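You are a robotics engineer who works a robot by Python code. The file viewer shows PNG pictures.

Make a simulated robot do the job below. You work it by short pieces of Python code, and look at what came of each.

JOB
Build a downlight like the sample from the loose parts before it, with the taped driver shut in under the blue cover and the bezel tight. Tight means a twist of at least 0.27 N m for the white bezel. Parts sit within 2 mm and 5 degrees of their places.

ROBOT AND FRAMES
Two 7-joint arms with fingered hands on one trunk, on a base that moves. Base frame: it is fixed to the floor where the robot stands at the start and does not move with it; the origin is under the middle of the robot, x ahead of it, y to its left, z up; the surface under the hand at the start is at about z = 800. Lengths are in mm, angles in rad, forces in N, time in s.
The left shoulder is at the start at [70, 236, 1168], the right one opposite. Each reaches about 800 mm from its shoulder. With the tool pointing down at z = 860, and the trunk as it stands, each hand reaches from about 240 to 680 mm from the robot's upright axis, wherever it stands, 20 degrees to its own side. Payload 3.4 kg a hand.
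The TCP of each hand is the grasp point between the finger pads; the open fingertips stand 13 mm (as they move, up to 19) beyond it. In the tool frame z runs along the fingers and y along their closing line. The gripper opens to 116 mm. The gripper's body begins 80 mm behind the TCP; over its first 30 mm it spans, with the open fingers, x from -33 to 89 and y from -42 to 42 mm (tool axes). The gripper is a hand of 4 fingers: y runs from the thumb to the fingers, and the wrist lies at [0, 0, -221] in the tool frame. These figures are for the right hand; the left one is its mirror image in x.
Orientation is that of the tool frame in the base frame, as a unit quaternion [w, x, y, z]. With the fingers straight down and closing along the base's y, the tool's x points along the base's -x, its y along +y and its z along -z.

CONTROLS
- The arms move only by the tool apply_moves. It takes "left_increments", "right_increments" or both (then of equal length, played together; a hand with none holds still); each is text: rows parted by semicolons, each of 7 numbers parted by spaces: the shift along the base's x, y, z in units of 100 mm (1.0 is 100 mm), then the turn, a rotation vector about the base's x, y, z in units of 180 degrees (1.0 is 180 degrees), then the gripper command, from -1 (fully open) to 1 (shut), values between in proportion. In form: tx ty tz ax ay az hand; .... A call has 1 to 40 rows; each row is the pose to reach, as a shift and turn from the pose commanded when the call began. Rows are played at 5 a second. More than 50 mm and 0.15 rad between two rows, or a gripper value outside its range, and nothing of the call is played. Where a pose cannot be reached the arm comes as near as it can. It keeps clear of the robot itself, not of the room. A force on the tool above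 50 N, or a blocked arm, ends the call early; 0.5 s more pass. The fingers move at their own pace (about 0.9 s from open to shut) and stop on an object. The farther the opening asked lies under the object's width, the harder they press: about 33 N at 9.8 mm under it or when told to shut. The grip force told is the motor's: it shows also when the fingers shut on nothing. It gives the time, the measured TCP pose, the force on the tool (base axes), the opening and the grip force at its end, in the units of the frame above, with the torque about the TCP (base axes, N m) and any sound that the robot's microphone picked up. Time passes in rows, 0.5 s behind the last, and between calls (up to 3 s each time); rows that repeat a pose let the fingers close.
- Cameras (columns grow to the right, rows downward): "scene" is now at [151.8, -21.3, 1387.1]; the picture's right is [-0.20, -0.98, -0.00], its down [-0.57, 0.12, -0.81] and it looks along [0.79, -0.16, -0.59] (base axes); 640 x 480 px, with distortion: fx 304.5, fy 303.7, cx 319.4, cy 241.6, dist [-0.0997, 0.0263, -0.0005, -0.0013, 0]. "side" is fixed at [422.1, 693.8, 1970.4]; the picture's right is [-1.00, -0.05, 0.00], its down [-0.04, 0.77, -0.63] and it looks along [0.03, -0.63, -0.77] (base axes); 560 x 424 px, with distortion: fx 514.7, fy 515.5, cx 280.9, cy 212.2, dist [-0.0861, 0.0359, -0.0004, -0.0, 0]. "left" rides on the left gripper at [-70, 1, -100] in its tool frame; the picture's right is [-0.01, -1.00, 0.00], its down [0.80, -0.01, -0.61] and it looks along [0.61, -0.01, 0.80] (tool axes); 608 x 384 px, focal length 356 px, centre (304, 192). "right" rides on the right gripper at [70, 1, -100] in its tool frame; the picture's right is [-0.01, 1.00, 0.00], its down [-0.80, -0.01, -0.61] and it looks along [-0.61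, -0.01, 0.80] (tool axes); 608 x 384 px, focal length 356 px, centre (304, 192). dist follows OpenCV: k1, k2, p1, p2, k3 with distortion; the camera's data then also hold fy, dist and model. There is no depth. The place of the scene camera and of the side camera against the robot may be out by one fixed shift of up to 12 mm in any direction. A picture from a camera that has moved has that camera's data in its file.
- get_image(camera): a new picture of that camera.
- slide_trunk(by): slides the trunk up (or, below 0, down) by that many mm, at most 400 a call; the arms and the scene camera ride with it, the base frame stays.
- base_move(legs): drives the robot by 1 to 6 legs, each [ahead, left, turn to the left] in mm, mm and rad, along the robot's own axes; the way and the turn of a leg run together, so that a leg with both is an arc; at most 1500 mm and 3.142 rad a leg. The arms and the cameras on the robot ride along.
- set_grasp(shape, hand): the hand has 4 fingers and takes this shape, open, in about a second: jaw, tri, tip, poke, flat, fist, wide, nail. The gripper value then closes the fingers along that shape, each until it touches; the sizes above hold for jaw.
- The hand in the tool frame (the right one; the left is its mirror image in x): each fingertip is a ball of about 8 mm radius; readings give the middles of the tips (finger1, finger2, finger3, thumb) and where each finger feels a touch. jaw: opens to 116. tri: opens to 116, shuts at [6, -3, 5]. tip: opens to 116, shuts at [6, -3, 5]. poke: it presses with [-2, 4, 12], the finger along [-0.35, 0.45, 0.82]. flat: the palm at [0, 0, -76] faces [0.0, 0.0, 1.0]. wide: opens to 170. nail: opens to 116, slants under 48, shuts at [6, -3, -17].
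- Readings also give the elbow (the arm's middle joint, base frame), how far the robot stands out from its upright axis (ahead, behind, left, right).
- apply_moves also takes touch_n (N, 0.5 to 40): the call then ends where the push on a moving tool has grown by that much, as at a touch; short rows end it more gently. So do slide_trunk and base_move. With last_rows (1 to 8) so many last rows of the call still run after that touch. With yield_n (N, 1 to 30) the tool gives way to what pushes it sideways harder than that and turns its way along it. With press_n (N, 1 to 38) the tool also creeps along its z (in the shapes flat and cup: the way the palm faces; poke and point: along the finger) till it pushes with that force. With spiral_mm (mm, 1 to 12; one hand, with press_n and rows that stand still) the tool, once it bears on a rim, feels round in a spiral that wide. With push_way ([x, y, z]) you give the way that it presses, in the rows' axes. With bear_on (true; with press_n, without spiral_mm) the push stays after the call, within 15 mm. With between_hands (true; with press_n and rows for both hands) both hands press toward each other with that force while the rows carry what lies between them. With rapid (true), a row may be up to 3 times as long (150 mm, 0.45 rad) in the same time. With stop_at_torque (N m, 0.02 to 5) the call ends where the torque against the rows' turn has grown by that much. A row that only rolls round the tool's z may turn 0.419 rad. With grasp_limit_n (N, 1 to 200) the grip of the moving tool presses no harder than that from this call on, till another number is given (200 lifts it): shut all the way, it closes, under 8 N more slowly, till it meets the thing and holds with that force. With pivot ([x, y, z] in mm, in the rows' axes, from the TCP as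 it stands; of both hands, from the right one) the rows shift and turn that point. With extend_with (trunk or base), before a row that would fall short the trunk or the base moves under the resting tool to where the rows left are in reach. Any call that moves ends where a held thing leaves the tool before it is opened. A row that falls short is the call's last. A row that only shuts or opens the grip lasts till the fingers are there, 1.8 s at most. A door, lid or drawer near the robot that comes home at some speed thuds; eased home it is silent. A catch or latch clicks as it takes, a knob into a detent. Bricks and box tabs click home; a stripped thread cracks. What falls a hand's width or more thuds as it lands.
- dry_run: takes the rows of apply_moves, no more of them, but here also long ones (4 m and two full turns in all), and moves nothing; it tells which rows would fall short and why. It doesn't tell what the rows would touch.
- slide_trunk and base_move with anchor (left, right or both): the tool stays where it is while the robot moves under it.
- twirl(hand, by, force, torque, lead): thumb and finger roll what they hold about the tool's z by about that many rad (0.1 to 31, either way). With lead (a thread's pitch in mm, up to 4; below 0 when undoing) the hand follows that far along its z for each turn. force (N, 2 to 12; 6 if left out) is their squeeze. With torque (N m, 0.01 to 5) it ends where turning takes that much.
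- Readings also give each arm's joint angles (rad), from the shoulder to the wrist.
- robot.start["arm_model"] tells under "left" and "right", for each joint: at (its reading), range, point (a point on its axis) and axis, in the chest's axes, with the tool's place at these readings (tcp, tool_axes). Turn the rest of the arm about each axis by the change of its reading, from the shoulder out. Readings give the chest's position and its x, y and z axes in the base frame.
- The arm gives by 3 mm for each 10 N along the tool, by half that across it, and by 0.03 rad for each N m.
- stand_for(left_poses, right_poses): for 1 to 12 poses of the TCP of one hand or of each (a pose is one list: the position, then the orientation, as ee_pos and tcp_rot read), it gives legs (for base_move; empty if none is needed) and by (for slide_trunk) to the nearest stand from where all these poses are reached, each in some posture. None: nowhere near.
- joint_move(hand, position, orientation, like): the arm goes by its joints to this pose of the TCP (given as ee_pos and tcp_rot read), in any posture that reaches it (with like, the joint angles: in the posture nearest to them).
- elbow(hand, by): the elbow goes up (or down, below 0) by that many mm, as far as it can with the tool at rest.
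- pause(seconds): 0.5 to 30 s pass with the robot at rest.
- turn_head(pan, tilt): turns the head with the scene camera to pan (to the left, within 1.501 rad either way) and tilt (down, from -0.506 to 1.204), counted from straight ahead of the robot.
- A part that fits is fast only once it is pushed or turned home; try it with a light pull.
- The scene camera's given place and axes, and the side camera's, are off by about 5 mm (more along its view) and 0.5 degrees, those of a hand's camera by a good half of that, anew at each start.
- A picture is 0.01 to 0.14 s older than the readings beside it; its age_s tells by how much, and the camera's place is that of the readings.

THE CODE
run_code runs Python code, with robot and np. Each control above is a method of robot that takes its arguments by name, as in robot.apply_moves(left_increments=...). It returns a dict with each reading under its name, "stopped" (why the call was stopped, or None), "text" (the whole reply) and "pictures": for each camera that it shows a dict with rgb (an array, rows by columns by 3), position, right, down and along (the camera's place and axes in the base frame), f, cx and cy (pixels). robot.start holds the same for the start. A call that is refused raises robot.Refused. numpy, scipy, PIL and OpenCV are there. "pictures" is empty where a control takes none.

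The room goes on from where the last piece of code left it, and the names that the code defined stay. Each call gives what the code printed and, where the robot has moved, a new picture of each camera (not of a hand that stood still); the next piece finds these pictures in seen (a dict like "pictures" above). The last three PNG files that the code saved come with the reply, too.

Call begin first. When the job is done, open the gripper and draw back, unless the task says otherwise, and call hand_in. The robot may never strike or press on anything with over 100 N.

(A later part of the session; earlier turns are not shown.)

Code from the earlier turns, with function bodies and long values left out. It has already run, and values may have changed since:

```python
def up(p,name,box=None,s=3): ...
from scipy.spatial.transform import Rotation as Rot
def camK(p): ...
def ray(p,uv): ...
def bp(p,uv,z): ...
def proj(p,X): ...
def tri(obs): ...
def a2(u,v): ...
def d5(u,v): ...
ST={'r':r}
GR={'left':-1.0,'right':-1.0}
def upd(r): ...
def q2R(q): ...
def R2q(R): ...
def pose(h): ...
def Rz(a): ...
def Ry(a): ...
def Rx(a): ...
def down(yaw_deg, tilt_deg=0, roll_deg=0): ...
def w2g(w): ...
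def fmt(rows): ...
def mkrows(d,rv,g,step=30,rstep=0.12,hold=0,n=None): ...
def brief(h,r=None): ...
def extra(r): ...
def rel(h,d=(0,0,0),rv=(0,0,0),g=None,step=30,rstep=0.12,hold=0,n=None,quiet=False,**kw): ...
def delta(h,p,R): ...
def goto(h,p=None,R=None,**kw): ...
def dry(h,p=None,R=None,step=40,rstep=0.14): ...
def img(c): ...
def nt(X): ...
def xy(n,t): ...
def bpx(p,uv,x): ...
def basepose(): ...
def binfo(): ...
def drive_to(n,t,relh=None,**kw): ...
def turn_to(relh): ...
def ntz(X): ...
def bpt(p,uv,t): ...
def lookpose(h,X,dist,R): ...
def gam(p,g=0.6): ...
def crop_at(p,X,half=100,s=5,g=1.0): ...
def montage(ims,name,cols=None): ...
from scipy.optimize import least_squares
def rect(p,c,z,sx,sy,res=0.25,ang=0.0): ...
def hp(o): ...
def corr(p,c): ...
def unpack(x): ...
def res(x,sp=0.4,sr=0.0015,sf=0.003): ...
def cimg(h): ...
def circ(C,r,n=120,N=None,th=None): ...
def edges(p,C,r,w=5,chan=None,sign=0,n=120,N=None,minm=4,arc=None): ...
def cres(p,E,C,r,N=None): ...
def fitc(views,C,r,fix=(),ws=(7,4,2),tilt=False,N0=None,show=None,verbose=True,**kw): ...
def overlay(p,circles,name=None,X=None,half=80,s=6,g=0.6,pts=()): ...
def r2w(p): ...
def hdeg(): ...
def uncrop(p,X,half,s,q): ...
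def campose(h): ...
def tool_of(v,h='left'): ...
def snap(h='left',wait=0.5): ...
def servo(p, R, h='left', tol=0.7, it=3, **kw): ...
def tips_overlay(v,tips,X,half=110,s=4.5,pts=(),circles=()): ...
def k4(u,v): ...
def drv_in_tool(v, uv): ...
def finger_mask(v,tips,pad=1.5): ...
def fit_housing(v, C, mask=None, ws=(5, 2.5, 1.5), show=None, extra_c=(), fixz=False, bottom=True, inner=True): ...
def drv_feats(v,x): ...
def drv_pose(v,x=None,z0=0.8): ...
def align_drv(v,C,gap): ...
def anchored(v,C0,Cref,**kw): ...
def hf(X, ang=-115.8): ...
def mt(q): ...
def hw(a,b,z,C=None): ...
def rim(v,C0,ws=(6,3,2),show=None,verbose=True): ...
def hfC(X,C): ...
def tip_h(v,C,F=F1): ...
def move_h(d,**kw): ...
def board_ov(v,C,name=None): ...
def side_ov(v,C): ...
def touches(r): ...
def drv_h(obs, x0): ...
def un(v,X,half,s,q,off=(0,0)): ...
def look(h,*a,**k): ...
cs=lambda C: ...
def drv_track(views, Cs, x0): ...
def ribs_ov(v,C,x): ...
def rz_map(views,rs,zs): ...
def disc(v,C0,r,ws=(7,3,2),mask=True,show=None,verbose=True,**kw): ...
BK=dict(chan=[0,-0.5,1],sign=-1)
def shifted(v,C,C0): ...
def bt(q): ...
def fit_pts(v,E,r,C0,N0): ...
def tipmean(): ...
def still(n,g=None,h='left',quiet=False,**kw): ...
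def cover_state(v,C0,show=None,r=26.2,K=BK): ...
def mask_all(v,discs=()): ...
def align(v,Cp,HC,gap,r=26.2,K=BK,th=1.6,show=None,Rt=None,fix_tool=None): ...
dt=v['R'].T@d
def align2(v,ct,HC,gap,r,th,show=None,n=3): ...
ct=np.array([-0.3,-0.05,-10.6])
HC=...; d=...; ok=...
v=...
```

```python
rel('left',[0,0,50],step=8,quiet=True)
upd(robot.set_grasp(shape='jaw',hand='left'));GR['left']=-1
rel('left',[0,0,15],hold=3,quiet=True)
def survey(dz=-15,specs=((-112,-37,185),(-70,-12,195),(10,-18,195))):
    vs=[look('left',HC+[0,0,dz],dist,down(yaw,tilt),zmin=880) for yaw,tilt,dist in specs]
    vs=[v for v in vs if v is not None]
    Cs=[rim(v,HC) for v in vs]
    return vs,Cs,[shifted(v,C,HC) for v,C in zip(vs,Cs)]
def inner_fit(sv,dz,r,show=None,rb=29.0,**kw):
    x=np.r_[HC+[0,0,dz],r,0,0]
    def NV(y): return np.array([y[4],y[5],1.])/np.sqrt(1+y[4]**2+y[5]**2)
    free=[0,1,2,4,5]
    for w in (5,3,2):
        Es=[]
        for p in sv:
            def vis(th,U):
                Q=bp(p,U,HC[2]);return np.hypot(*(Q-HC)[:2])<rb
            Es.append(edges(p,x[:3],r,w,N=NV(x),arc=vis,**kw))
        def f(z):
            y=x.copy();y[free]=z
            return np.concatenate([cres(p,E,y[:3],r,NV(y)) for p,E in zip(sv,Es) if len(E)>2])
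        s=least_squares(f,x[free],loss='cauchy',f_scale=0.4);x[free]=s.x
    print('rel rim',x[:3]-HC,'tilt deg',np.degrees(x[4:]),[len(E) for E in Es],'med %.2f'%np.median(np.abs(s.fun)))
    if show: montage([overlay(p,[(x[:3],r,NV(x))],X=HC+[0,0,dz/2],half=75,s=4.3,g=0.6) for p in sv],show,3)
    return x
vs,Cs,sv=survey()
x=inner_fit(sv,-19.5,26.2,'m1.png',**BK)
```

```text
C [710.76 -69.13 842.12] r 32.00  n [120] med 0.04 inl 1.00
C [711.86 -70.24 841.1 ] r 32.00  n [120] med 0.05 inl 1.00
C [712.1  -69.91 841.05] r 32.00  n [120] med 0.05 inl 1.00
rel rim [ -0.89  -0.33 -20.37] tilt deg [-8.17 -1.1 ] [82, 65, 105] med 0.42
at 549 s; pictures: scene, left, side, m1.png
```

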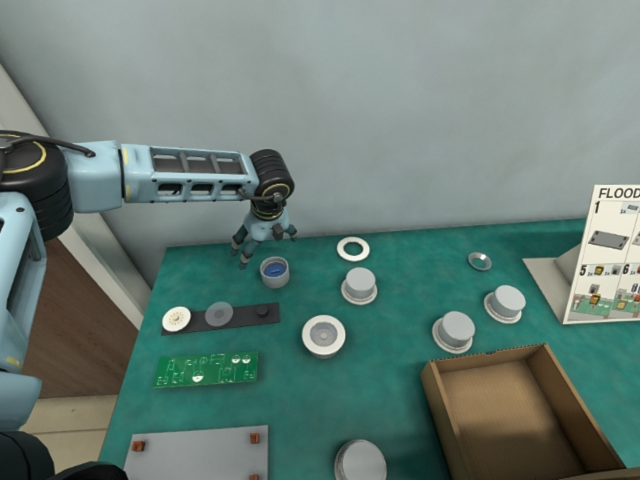

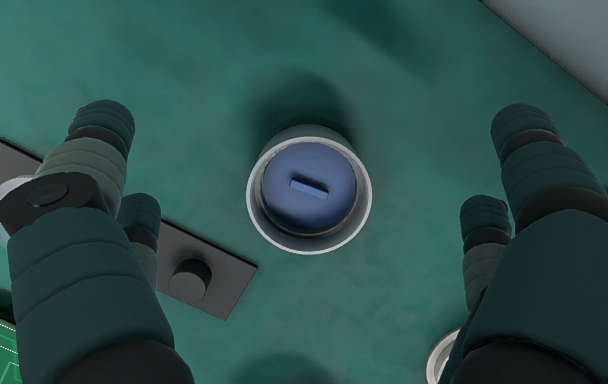

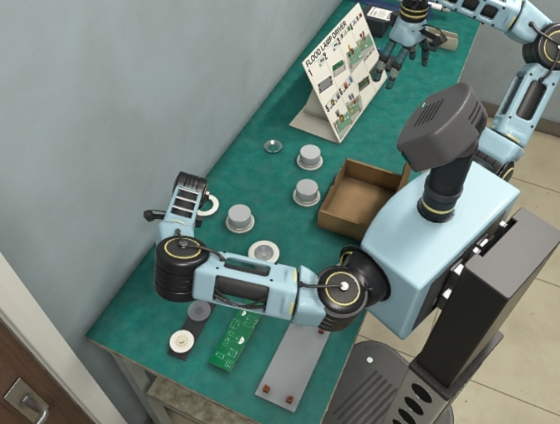

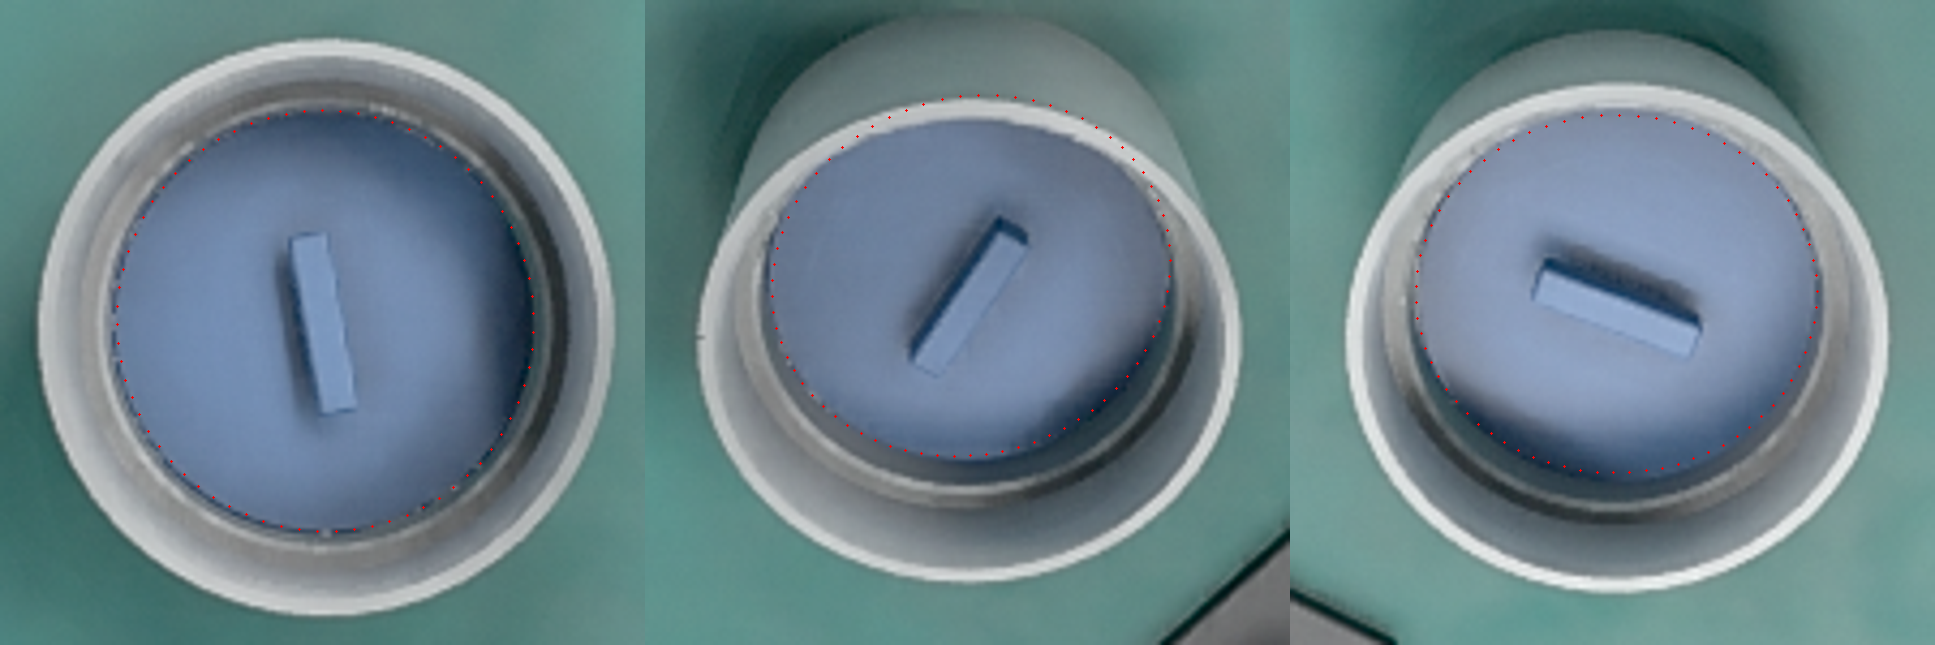

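```python
montage([crop_at(p,HC+[0,0,-10],75,4.3,0.6) for p in sv],'m.png',3)
```

```text
at 549 s; pictures: m.png
```

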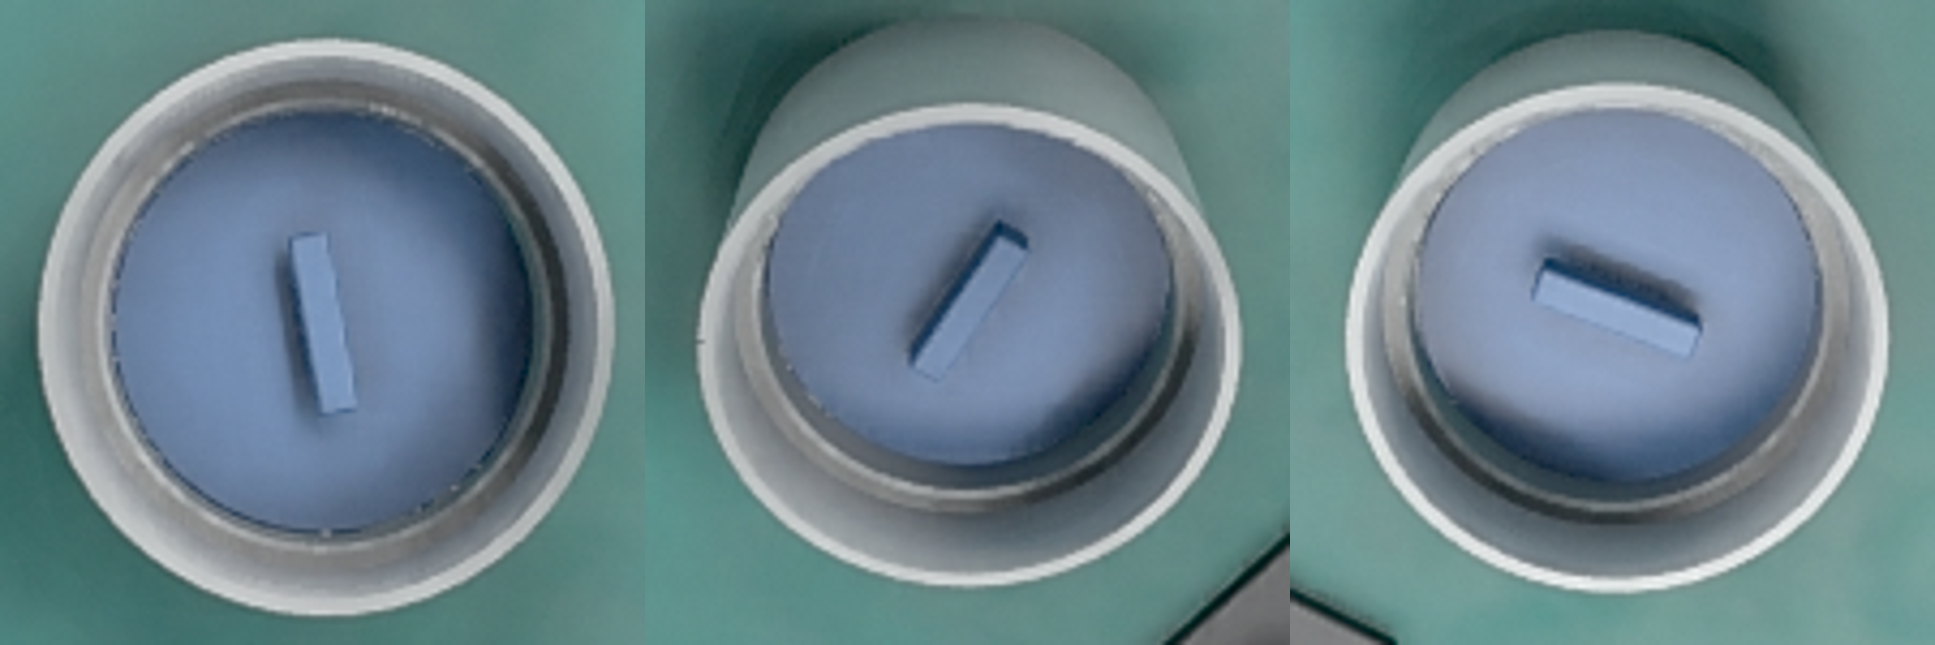

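```python
X0=HC+[0,0,-10]
ims=[crop_at(p,HC+[0,0,-14],32,10,0.7) for p in sv];montage(ims,'m.png',3)
pts=[[(290,238),(1004-645,230),(1702-1290,329)],[(326,233),(1027-645,248),(1692-1290,357)],[(356,410),(938-645,382),(1531-1290,301)],[(321,415),(914-645,366),(1542-1290,273)]]
for P_ in pts:
    X,e=tri([(p,uncrop(p,X0,75,4.3,q)) for p,q in zip(sv,P_)]);print(X-HC,e)
```

```text
[ -0.31 -11.41 -15.36] [array([ 0.4, -0.3]), array([-0.3,  0.2]), array([ 0.2, -0.2])]
[ -4.13 -10.53 -14.71] [array([-0.5, -0.3]), array([0.4, 0.2]), array([-0.4, -0.2])]
[  0.04  10.8  -13.82] [array([ 0.3, -0.2]), array([-0.1,  0.2]), array([ 0.2, -0.3])]
[  3.92   9.9  -14.05] [array([ 0.8, -0.3]), array([-0.5,  0.3]), array([ 0.5, -0.4])]
at 549 s; pictures: m.png
```

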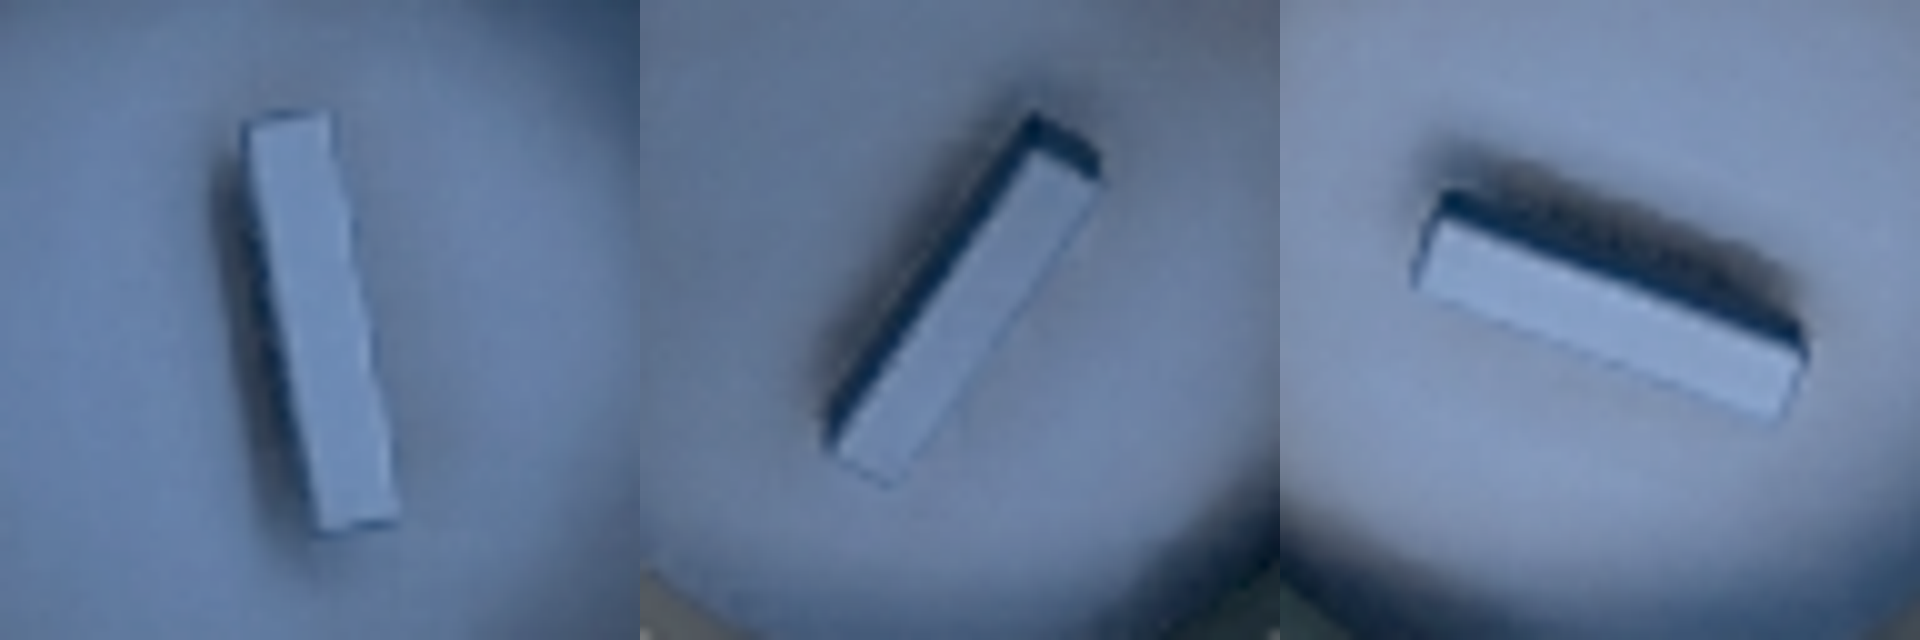

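```python
r=goto('left',np.r_[HC[:2],915],down(-112))
r=upd(robot.set_grasp(shape='poke',hand='left'));print(r['text'])
v=snap();print(v['p'])
```

```text
left pos [711.3 -68.8 913.8] yaw -111.9 z [-0.009, -0.001, -1.0] F [-0.1, 0.2, 0.6] T [0.0, 0.04, -0.02] w 115.5 gf 0.0 elb [624.4, 217.7, 1209.2] q [1.78, 0.798, -1.997, 1.449, -1.381, 1.316, -2.15] stop None
  > left joints allow a turn about the tool's z of: [0.873, -5.236]
clock: 555.0
left_ee_pos: [711.3, -68.8, 913.9]
left_tcp_rot: [-0.001, 0.828, 0.561, -0.004]
left_wrist_force: [0.3, 0.1, -0.6]
left_wrist_torque: [0.02, 0.01, 0.03]
left_gripper_width: 0.1
left_grasp_force: 0.0
left_shape: poke
left_fingertips: [[-18.8, 13.7, -17.8], [18.8, 11.8, -17.5], [19.2, -10.6, -17.4], [-2.4, 1.9, 5.9]]
left_joint angles: [1.78, 0.798, -1.997, 1.449, -1.381, 1.316, -2.15]
left_elbow: [626.5, 217.8, 1206.3]
right_ee_pos: [196.1, -336.0, 1259.5]
right_tcp_rot: [0.0, 0.38, 0.925, 0.002]
right_wrist_force: [1.4, -0.1, 1.1]
right_wrist_torque: [0.02, 0.0, -0.04]
right_gripper_width: 115.9
right_grasp_force: 0.1
right_shape: jaw
right_fingertips: [[19.2, 65.2, 5.1], [-19.2, 65.7, 4.8], [-18.8, -66.4, 5.1], [19.2, -65.9, 3.7]]
right_joint angles: [-0.017, 2.389, 0.567, 1.712, -0.648, 1.819, 2.094]
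right_elbow: [-81.0, -244.6, 1386.2]
trunk travel left (down, up): [-682.0, 258.0]
robot x, y, heading: [137.5, 119.2, -0.778]
stands out: [614.0, 263.0, 487.0, 489.0]
chest position: [141.2, 116.7, 1175.9]
chest axes: [[0.7121, -0.7021, -0.0024], [0.7021, 0.7121, 0.0], [0.0017, -0.0017, 1.0]]
head pan, tilt: [0.298, 0.798]
[710.25 -69.45 913.74]
at 555 s; pictures: scene, left, side
```

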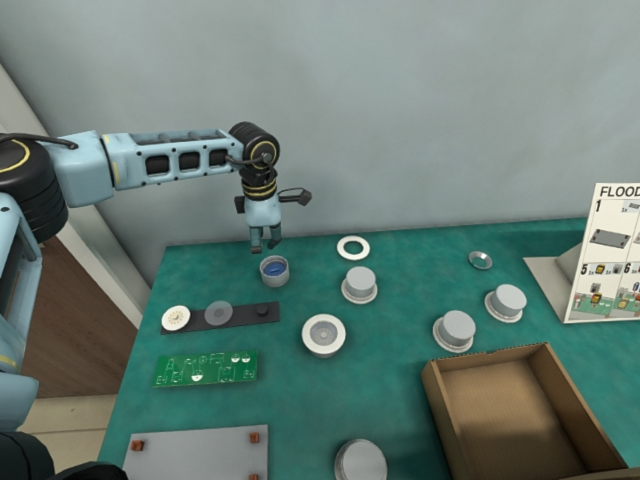

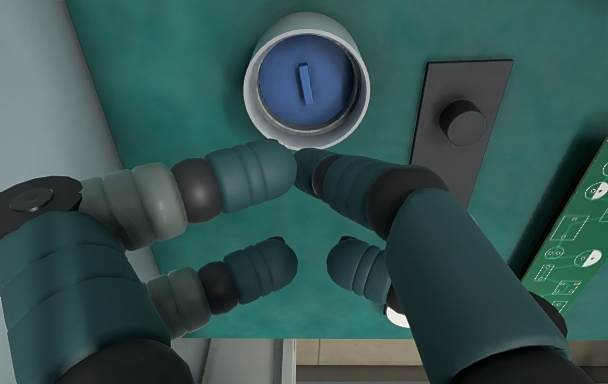

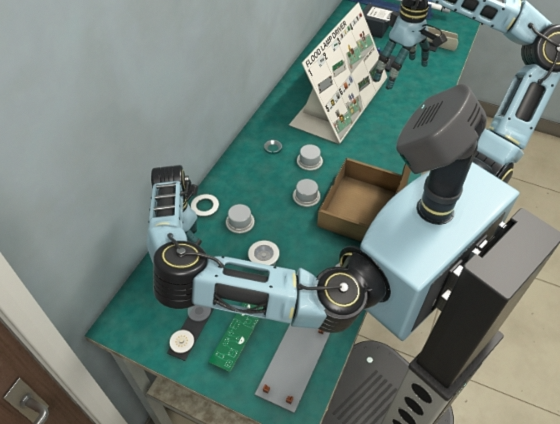

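```python
HC2=fit_housing(v,HC,mask_all(v));
R=down(-112);NP=np.array([-2.6,-2.0,16.4])
tgt=np.r_[HC2[:2],HC[2]+3]-R@NP
v=servo(tgt,R,it=3);print(v['p'],tgt)
up(v,'a.png',s=2)
r=rel('left',(0,0,-22),step=2,touch_n=2.0)
v=snap();print(v['p']+v['R']@NP-HC)
up(v,'b.png',s=2)
```

```text
housing [710.89 -70.69 840.69] [75, 67, 49] med 0.11 inl 0.91
[714.09 -69.71 859.98] [713.72 -69.02 860.12]
left pos [714.3 -68.9 841.8] yaw -112.3 z [-0.003, -0.002, -1.0] F [-0.5, -0.3, 0.0] T [0.03, 0.0, -0.01] w 0.1 gf 0.1 elb [627.6, 205.7, 1173.4] q [1.632, 0.756, -2.018, 1.375, -1.438, 1.18, -2.169] stop stopped in row 11 (left hand): the force on the tool changed by as much as was asked; the commanded pose now lies on the row's line, as far along as the tool got
  > left_touch: [-, -, -, [-1.3, -1.3, 16.7]]
  > left joints allow a turn about the tool's z of: [0.698, -5.236]
  > stopped in row 11 (left hand): the force on the tool changed by as much as was asked; the commanded pose now lies on the row's line, as far along as the tool got
[  0.13  -0.75 -15.58]
at 563 s; pictures: scene, left, side, a.png, b.png
```

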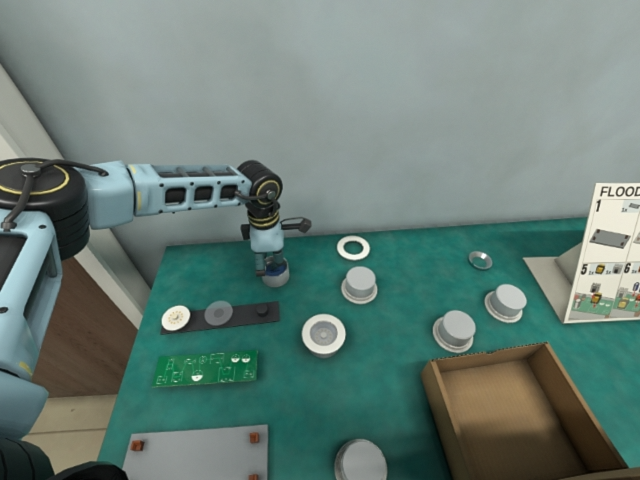

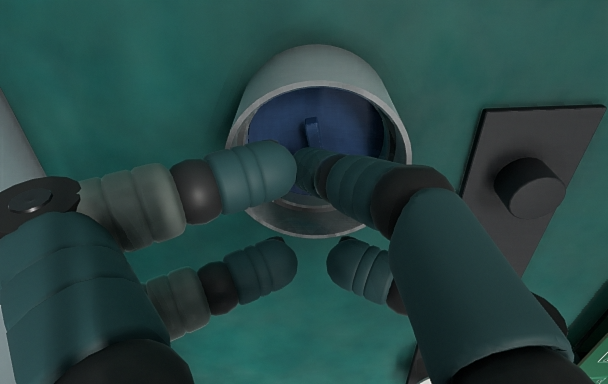

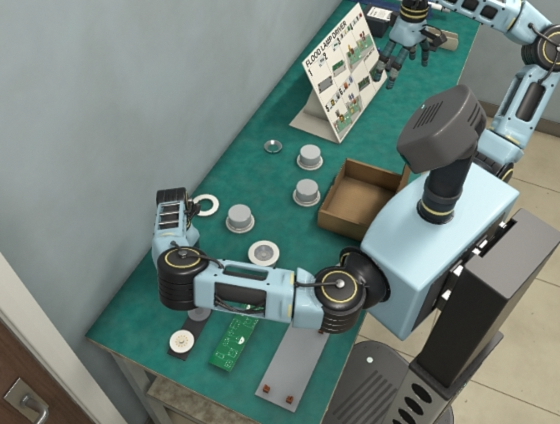

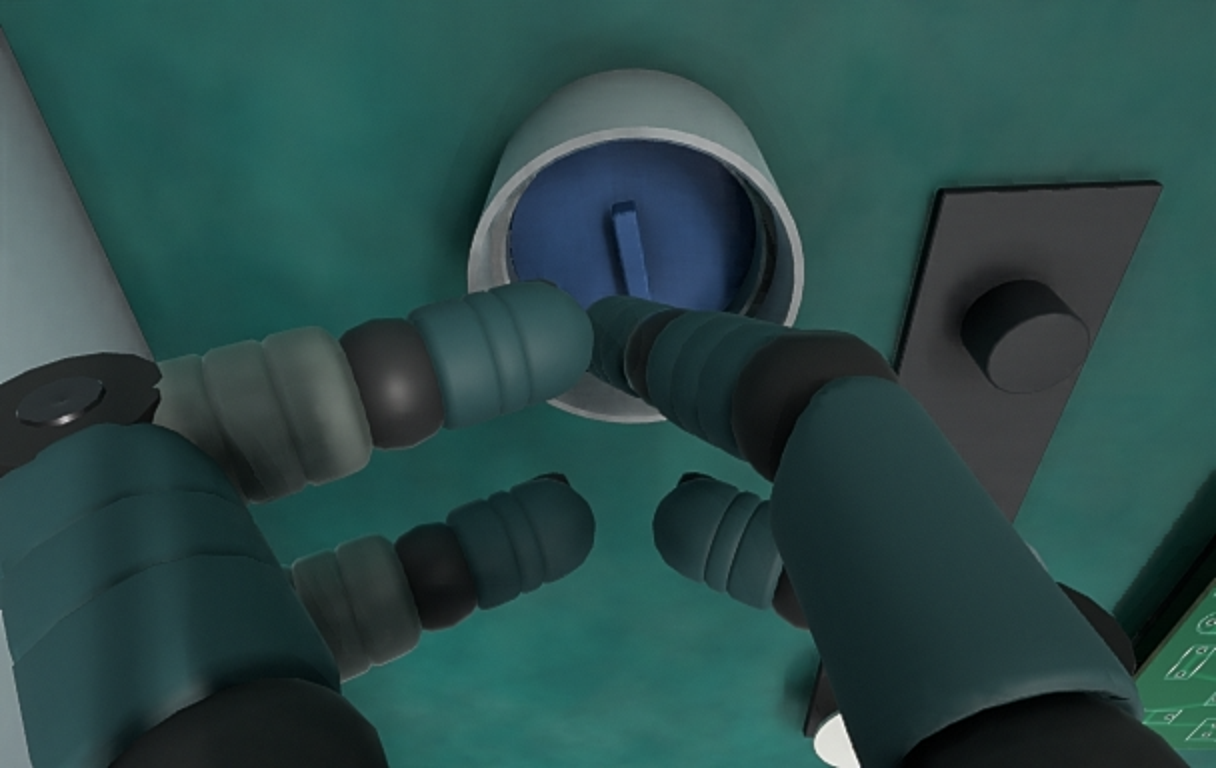

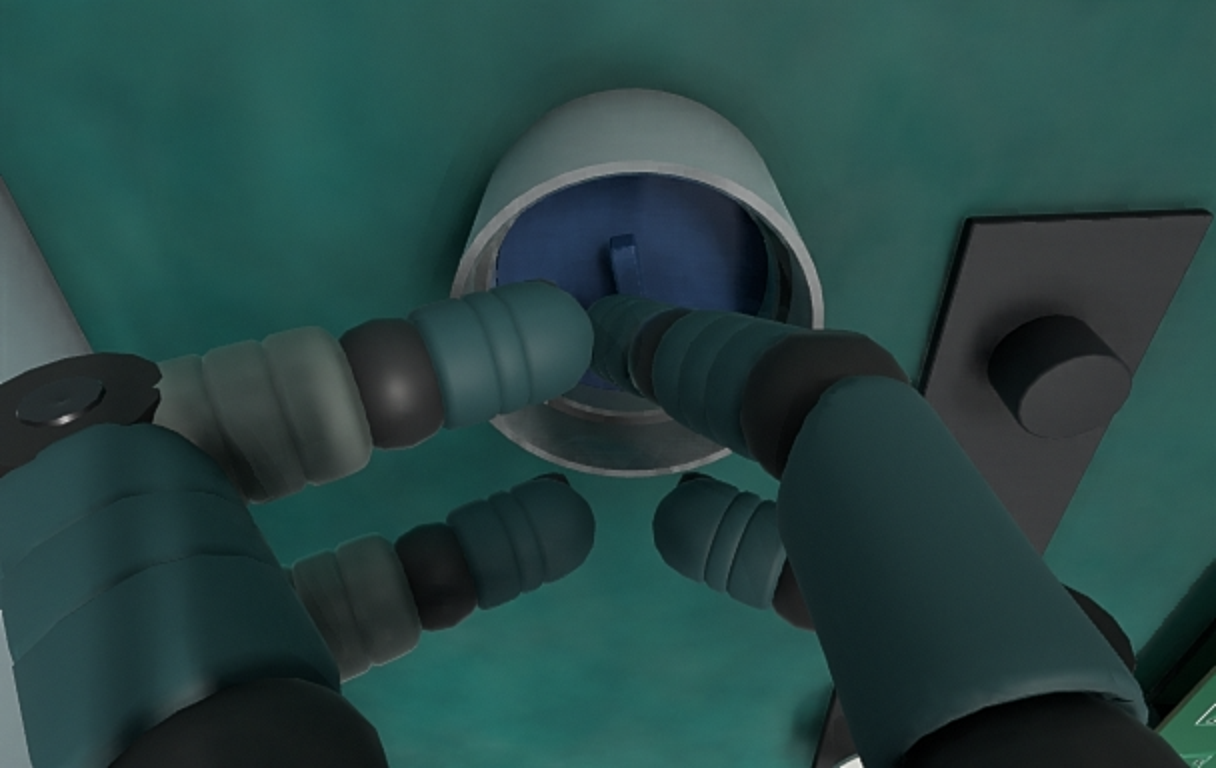

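```python
r=rel('left',(0,0,-8),step=1,touch_n=12.0)
print(r['left_fingertips'],touches(r))
v=snap();print(v['p']+v['R']@NP-HC, ST['r']['left_wrist_force'],ST['r']['left_fingertips'])
up(v,'b.png',s=2)
```

```text
left pos [715.6 -69.2 843. ] yaw -111.9 z [-0.004, -0.005, -1.0] F [0.3, -0.5, 3.5] T [0.0, 0.01, 0.02] w 0.1 gf 0.1 elb [624.0, 201.8, 1176.8] q [1.628, 0.756, -2.012, 1.367, -1.438, 1.182, -2.168] stop stopped in row 8 (left hand): the force on the tool changed by as much as was asked; the commanded pose now lies on the row's line, as far along as the tool got
  > left_touch: [-, -, -, [-1.6, -2.4, 15.9]]
  > left joints allow a turn about the tool's z of: [0.698, -5.236]
  > stopped in row 8 (left hand): the force on the tool changed by as much as was asked; the commanded pose now lies on the row's line, as far along as the tool got
[[-19.2, 12.8, -21.1], [19.6, 13.6, -21.3], [18.4, -13.4, -21.3], [-1.6, -0.6, 5.9]] ['left_touch: [-, -, -, [-1.6, -2.4, 15.9]]']
[ -0.46  -0.47 -14.75] [1.0, -0.3, 3.0] [[-19.2, 12.8, -21.1], [19.6, 13.6, -21.3], [18.4, -13.4, -21.3], [-1.6, -0.6, 5.9]]
at 566 s; pictures: scene, side, b.png
```

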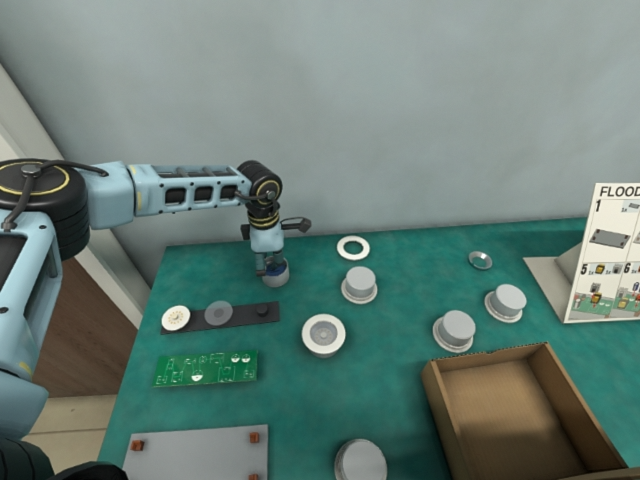

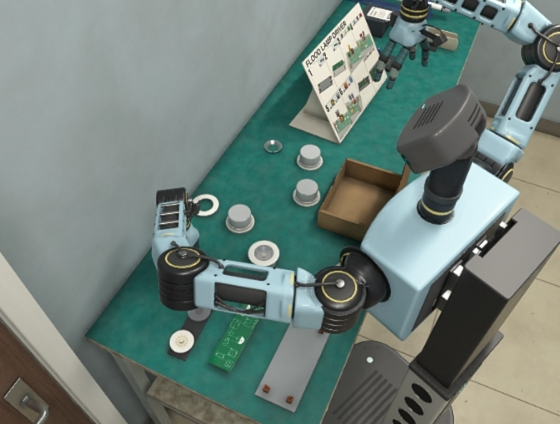

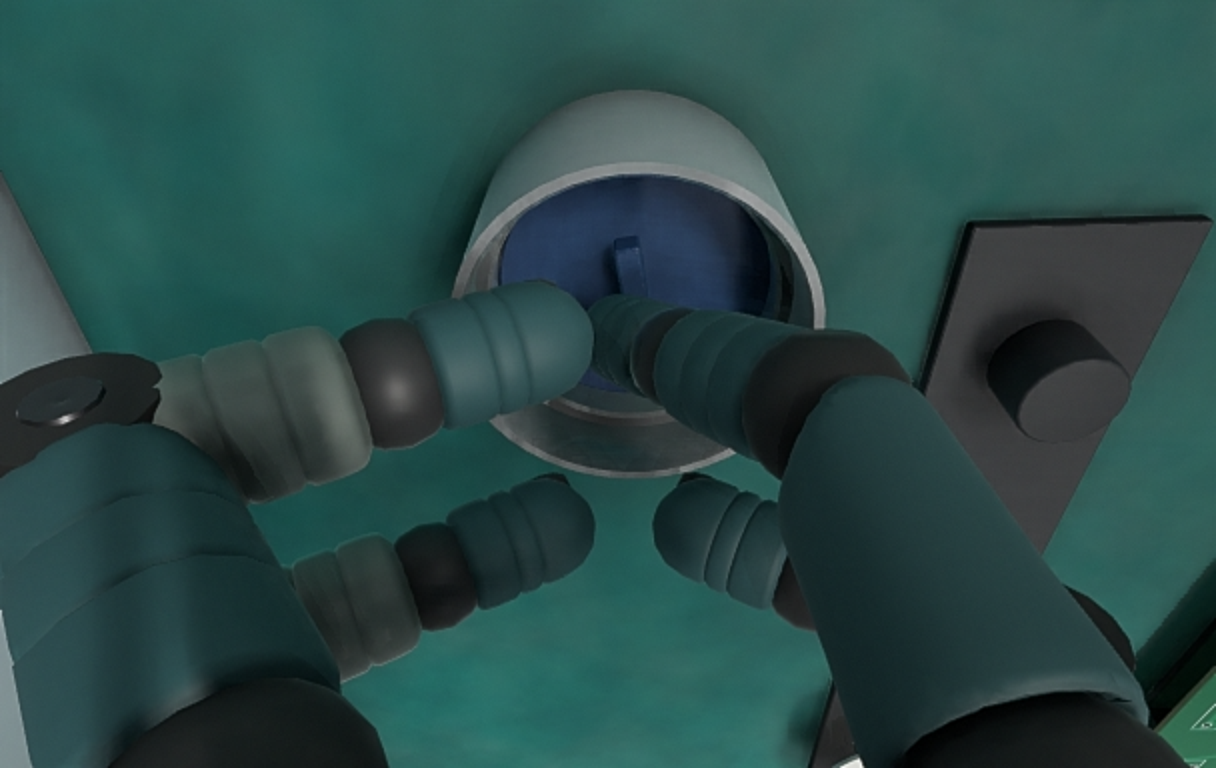

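```python
r=rel('left',(0,0,70),step=12,quiet=True)
v=snap();HC2=fit_housing(v,HC,mask_all(v));HC[:2]=(HC[:2]+HC2[:2])/2
r=upd(robot.set_grasp(shape='nail',hand='left'));GR['left']=-1
LED=np.array([691.8,161.1,820.7])
dry('left',LED+[0,0,70],down(-112))
r=goto('left',LED+[0,0,80],down(-112))
for w in (66,60,56,52,48,44,40):
    still(3,g=w2g(w),quiet=True);T=[]
    for k in range(3): upd(robot.pause(seconds=0.5));T.append(tipmean())
    print(w,ST['r']['left_gripper_width'],np.mean(T,0))
still(3,g=w2g(60),quiet=True)
```

```text
housing [712.24 -71.14 840.79] [74, 64, 48] med 0.10 inl 0.90
every row is in reach
left fingertips at the last pose, as now bent (base frame): [[744.0, 119.0, 887.0], [759.0, 154.0, 887.0], [641.0, 202.0, 886.0], [626.0, 170.0, 885.0]]
left pos [692.2 162.1 900.9] yaw -111.9 z [0.006, -0.006, -1.0] F [1.0, 0.5, 0.9] T [-0.02, -0.02, 0.02] w 115.7 gf 0.1 elb [545.8, 431.5, 1164.8] q [1.822, 1.672, -1.977, 2.063, -1.674, 1.436, -2.342] stop None
  > left joints allow a turn about the tool's z of: [0.524, -5.236]
66 66.1 [40.98 -1.  ]
60 60.1 [37.8  -6.05]
56 55.9 [35.2  -9.12]
52 52.2 [ 32.23 -11.  ]
48 47.9 [ 28.65 -14.  ]
44 44.1 [ 26.9  -14.97]
40 41.1 [ 25.92 -15.8 ]
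at 591 s; pictures: scene, left, side
```

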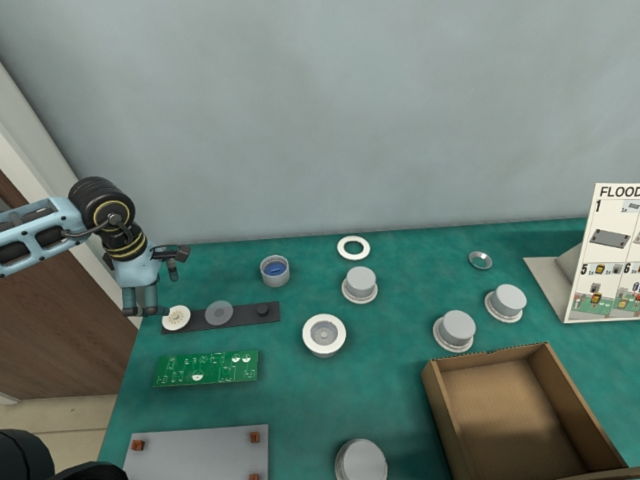

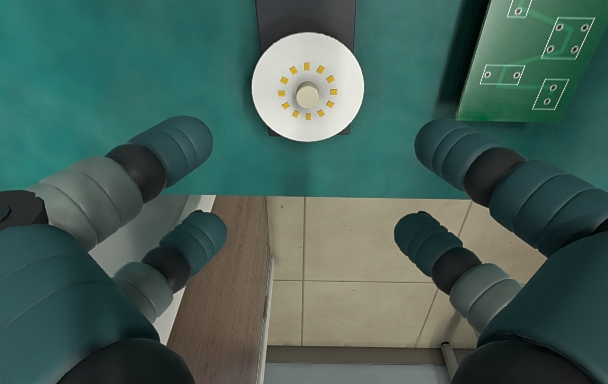

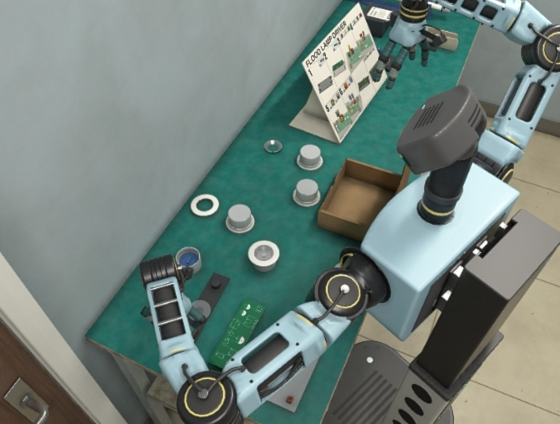

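```python
WK=dict(chan=[1,0,0],sign=-1)
still(3,g=w2g(52),quiet=True)
v1=snap();x1=disc(v1,LED,29.3,tilt=True,**WK)
R=down(-112)
v2=servo(np.r_[x1[:2],x1[2]+25],R)
x2=disc(v2,x1[:3],29.3,tilt=True,show='a.png',**WK)
print('free r');x=fitc([v1,v2],x2[:3],29.3,**WK)
print(v2['R'].T@(x2[:3]-v2['p']),ST['r']['left_fingertips'])
```

```text
C [691.84 161.8  820.07] r 29.30 ('N', [-0.006, -0.008]) n [120] med 0.06 inl 1.00
C [691.46 162.2  820.81] r 29.30 ('N', [-0.008, -0.014]) n [114] med 0.10 inl 0.99
free r
C [691.06 160.41 824.09] r 28.71  n [120, 120] med 0.27 inl 0.90
[-0.27  0.61 24.24] [[-18.6, 31.8, -10.8], [19.2, 32.4, -11.3], [19.4, -31.1, -10.5], [-19.9, -31.5, -11.1]]
at 598 s; pictures: scene, left, side, a.png
```

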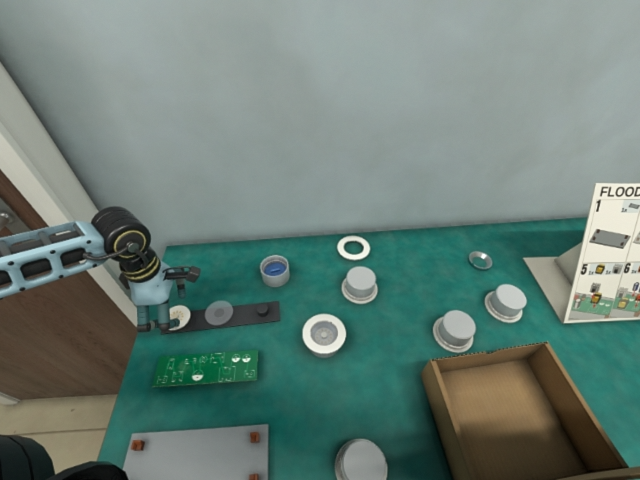

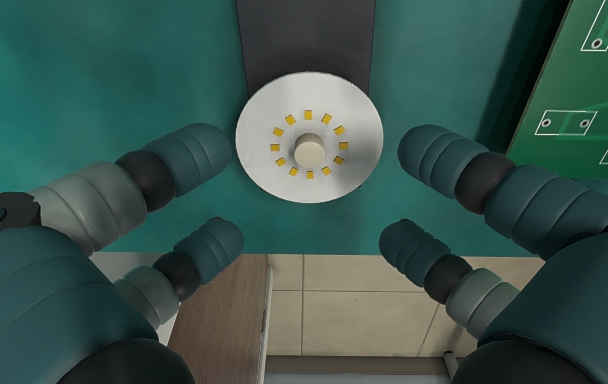

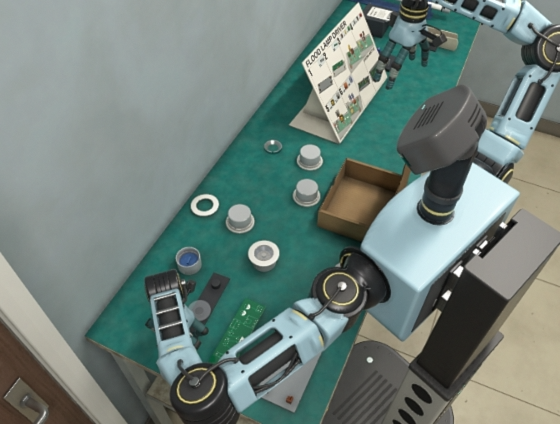

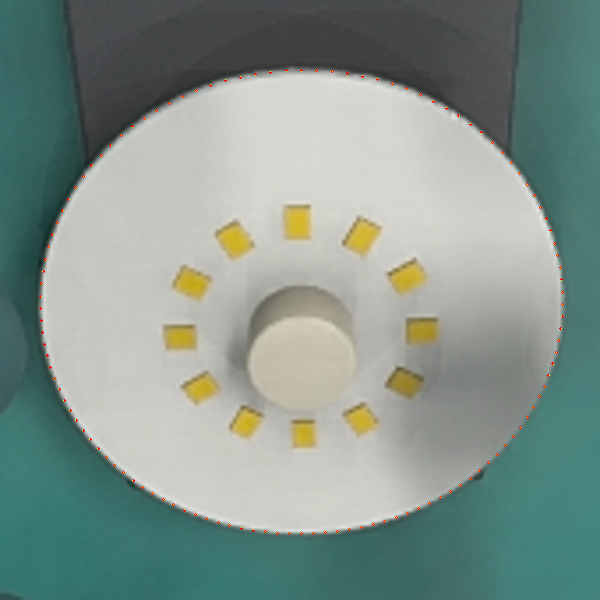

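```python
def trim_to(ct_goal,C,r,K,Rt,it=3,gain=0.7,tol=0.45,show=None):
    for i in range(it+1):
        v=snap();x=disc(v,C,r,ws=(5,3,2),tilt=False,verbose=False,show=show,**K);C=x[:3]
        ct=v['R'].T@(C-v['p']);e=ct-np.array(ct_goal);rv=Rot.from_matrix(Rt@v['R'].T).as_rotvec()
        print(' disc in tool',ct,'world',C,'rv',np.degrees(rv))
        if i==it or np.abs(e).max()<tol: break
        big=np.linalg.norm(e)>3
        rel('left',v['R']@e*(1 if big else gain),rv*(1 if big else 0.5),step=6,hold=2,quiet=True)
    return v,C
v,LED=trim_to([0,0,3],x2[:3],29.3,WK,R,it=2)
v,LED=trim_to([0,0,-5.5],LED,29.3,WK,R,it=3,show='a.png')
print(ST['r']['left_fingertips'],touches(ST['r']))
up(v,'b.png',s=2)
```

```text
disc in tool [-0.46  0.61 23.74] world [691.4  161.92 821.31] rv [-0.01  0.08 -0.07]
 disc in tool [-0.17 -0.11  2.18] world [691.04 161.26 821.77] rv [-0.09  0.11  0.01]
 disc in tool [-0.32 -0.12  2.54] world [691.08 161.32 821.71] rv [-0.09  0.11  0.01]
 disc in tool [-0.31 -0.13  2.53] world [691.08 161.33 821.72] rv [-0.09  0.11  0.01]
 disc in tool [ 0.23 -0.15 -5.61] world [692.24 162.43 821.24] rv [ 0.42 -0.2  -0.06]
[[-18.6, 31.8, -10.8], [19.2, 32.4, -11.3], [19.4, -31.1, -10.5], [-19.9, -31.5, -11.1]] []
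at 603 s; pictures: scene, left, side, a.png, b.png
```

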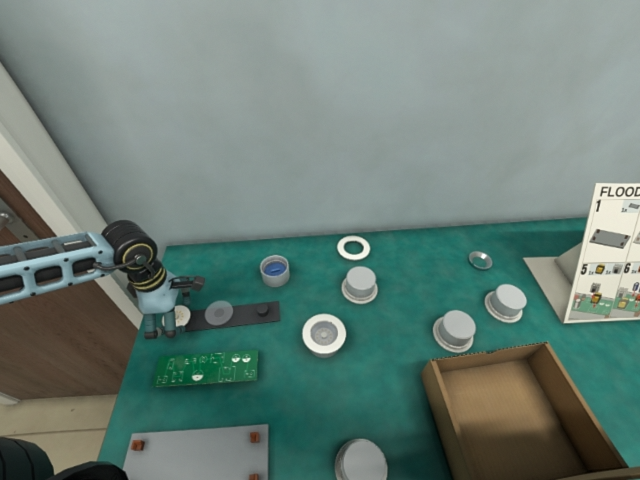

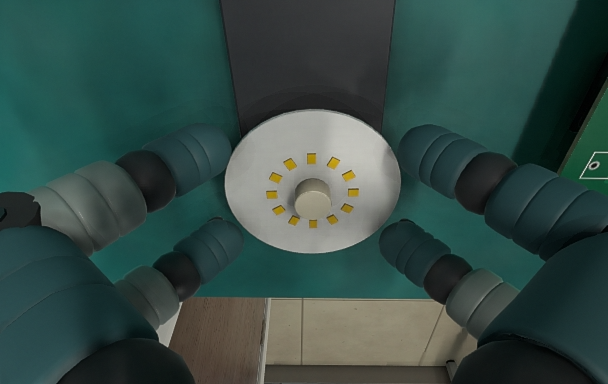

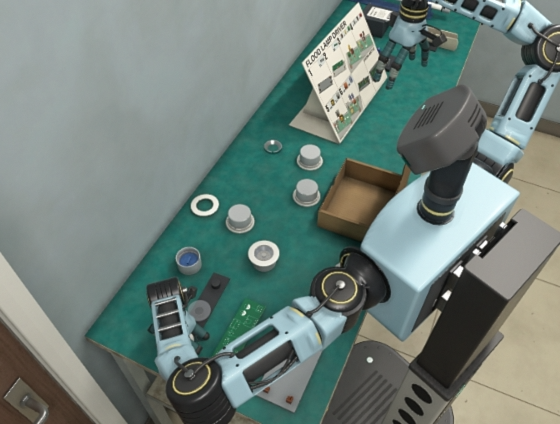

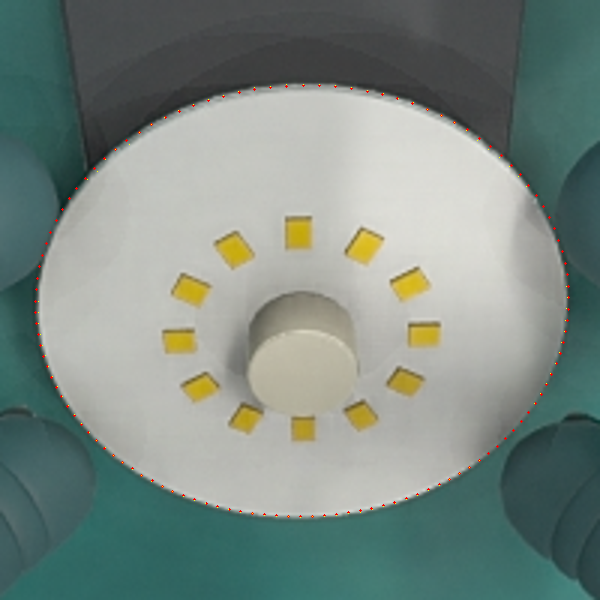

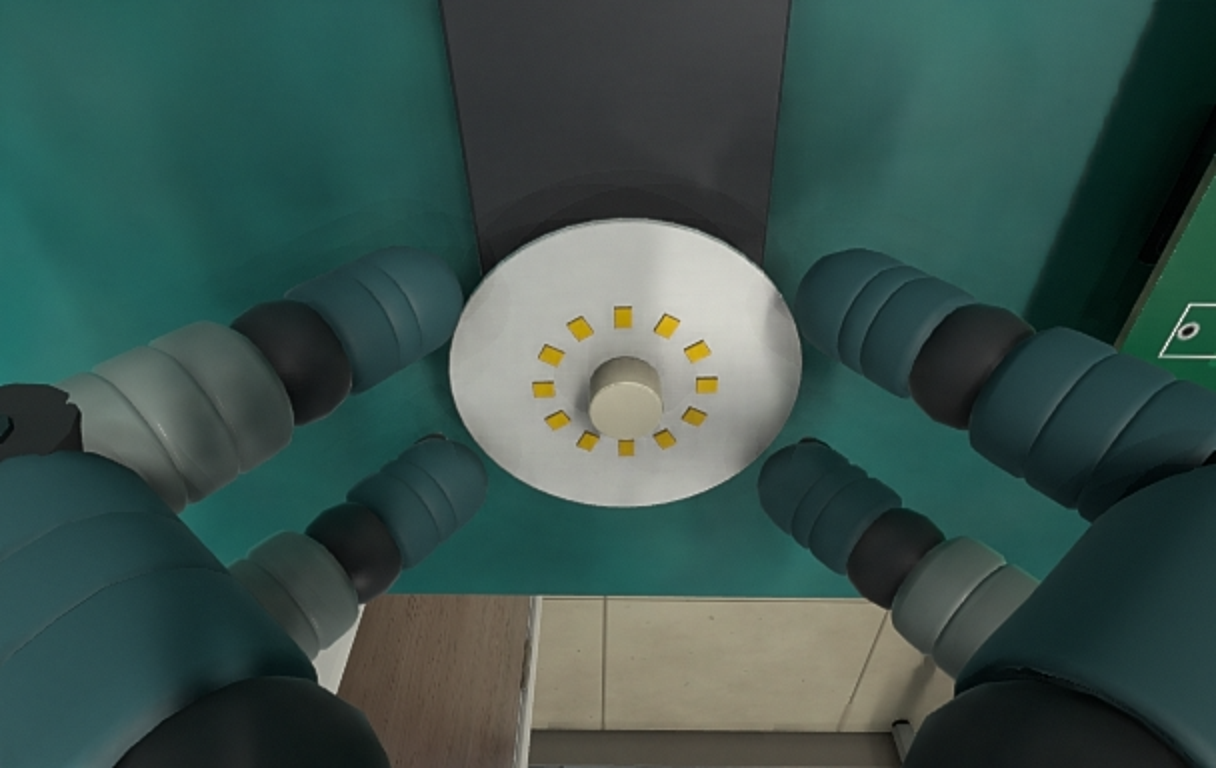

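```python
r=still(3,g=w2g(47),grasp_limit_n=5)
v=snap();LED=cover_state(v,LED,r=29.3,K=WK)
r=rel('left',(0,0,-3.5),step=0.5,touch_n=0.8)
v=snap();LED=cover_state(v,LED,r=29.3,K=WK)
up(v,'b.png',s=2)
```

```text
left pos [692.8 162.2 815.6] yaw -112.0 z [-0.001, -0.006, -1.0] F [-0.3, 0.2, -0.4] T [-0.03, 0.02, -0.01] w 46.8 gf 0.0 elb [563.7, 412.2, 1161.4] q [1.646, 1.562, -2.086, 1.951, -1.738, 1.157, -2.325] stop stopped in row 3 (left hand): the held thing left the tool; the commanded pose is now the measured one
  > left_mean force: [-0.17, 0.1, -0.04]
  > right_mean force: [-0.26, 0.17, -0.09]
  > left joints allow a turn about the tool's z of: [0.524, -5.236]
  > stopped in row 3 (left hand): the held thing left the tool; the commanded pose is now the measured one
C [692.   162.05 820.66] r 29.30 ('N', [-0.005, -0.015]) n [84] med 0.06 inl 0.96
  in tool [-0.2  -0.23 -4.93] tilt deg [-1.38  0.03] tips [ 28.1 -14.3] w 46.8 gf 0.0 []
left pos [692.4 161.  813.2] yaw -112.0 z [-0.001, -0.006, -1.0] F [1.2, -0.2, -0.2] T [0.01, -0.02, 0.0] w 46.7 gf 0.0 elb [565.9, 415.6, 1163.5] q [1.641, 1.559, -2.089, 1.948, -1.74, 1.148, -2.323] stop None
  > left joints allow a turn about the tool's z of: [0.524, -5.236]
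C [690.81 160.23 820.29] r 29.30 ('N', [-0.003, -0.016]) n [75] med 0.07 inl 1.00
  in tool [-0.23 -0.   -8.  ] tilt deg [-1.33  0.14] tips [ 28.1 -14.3] w 46.5 gf 0.1 ['left_touch: [-, [15.8, 24.3, -8.7], -, -]']
at 608 s; pictures: scene, left, side, b.png
```

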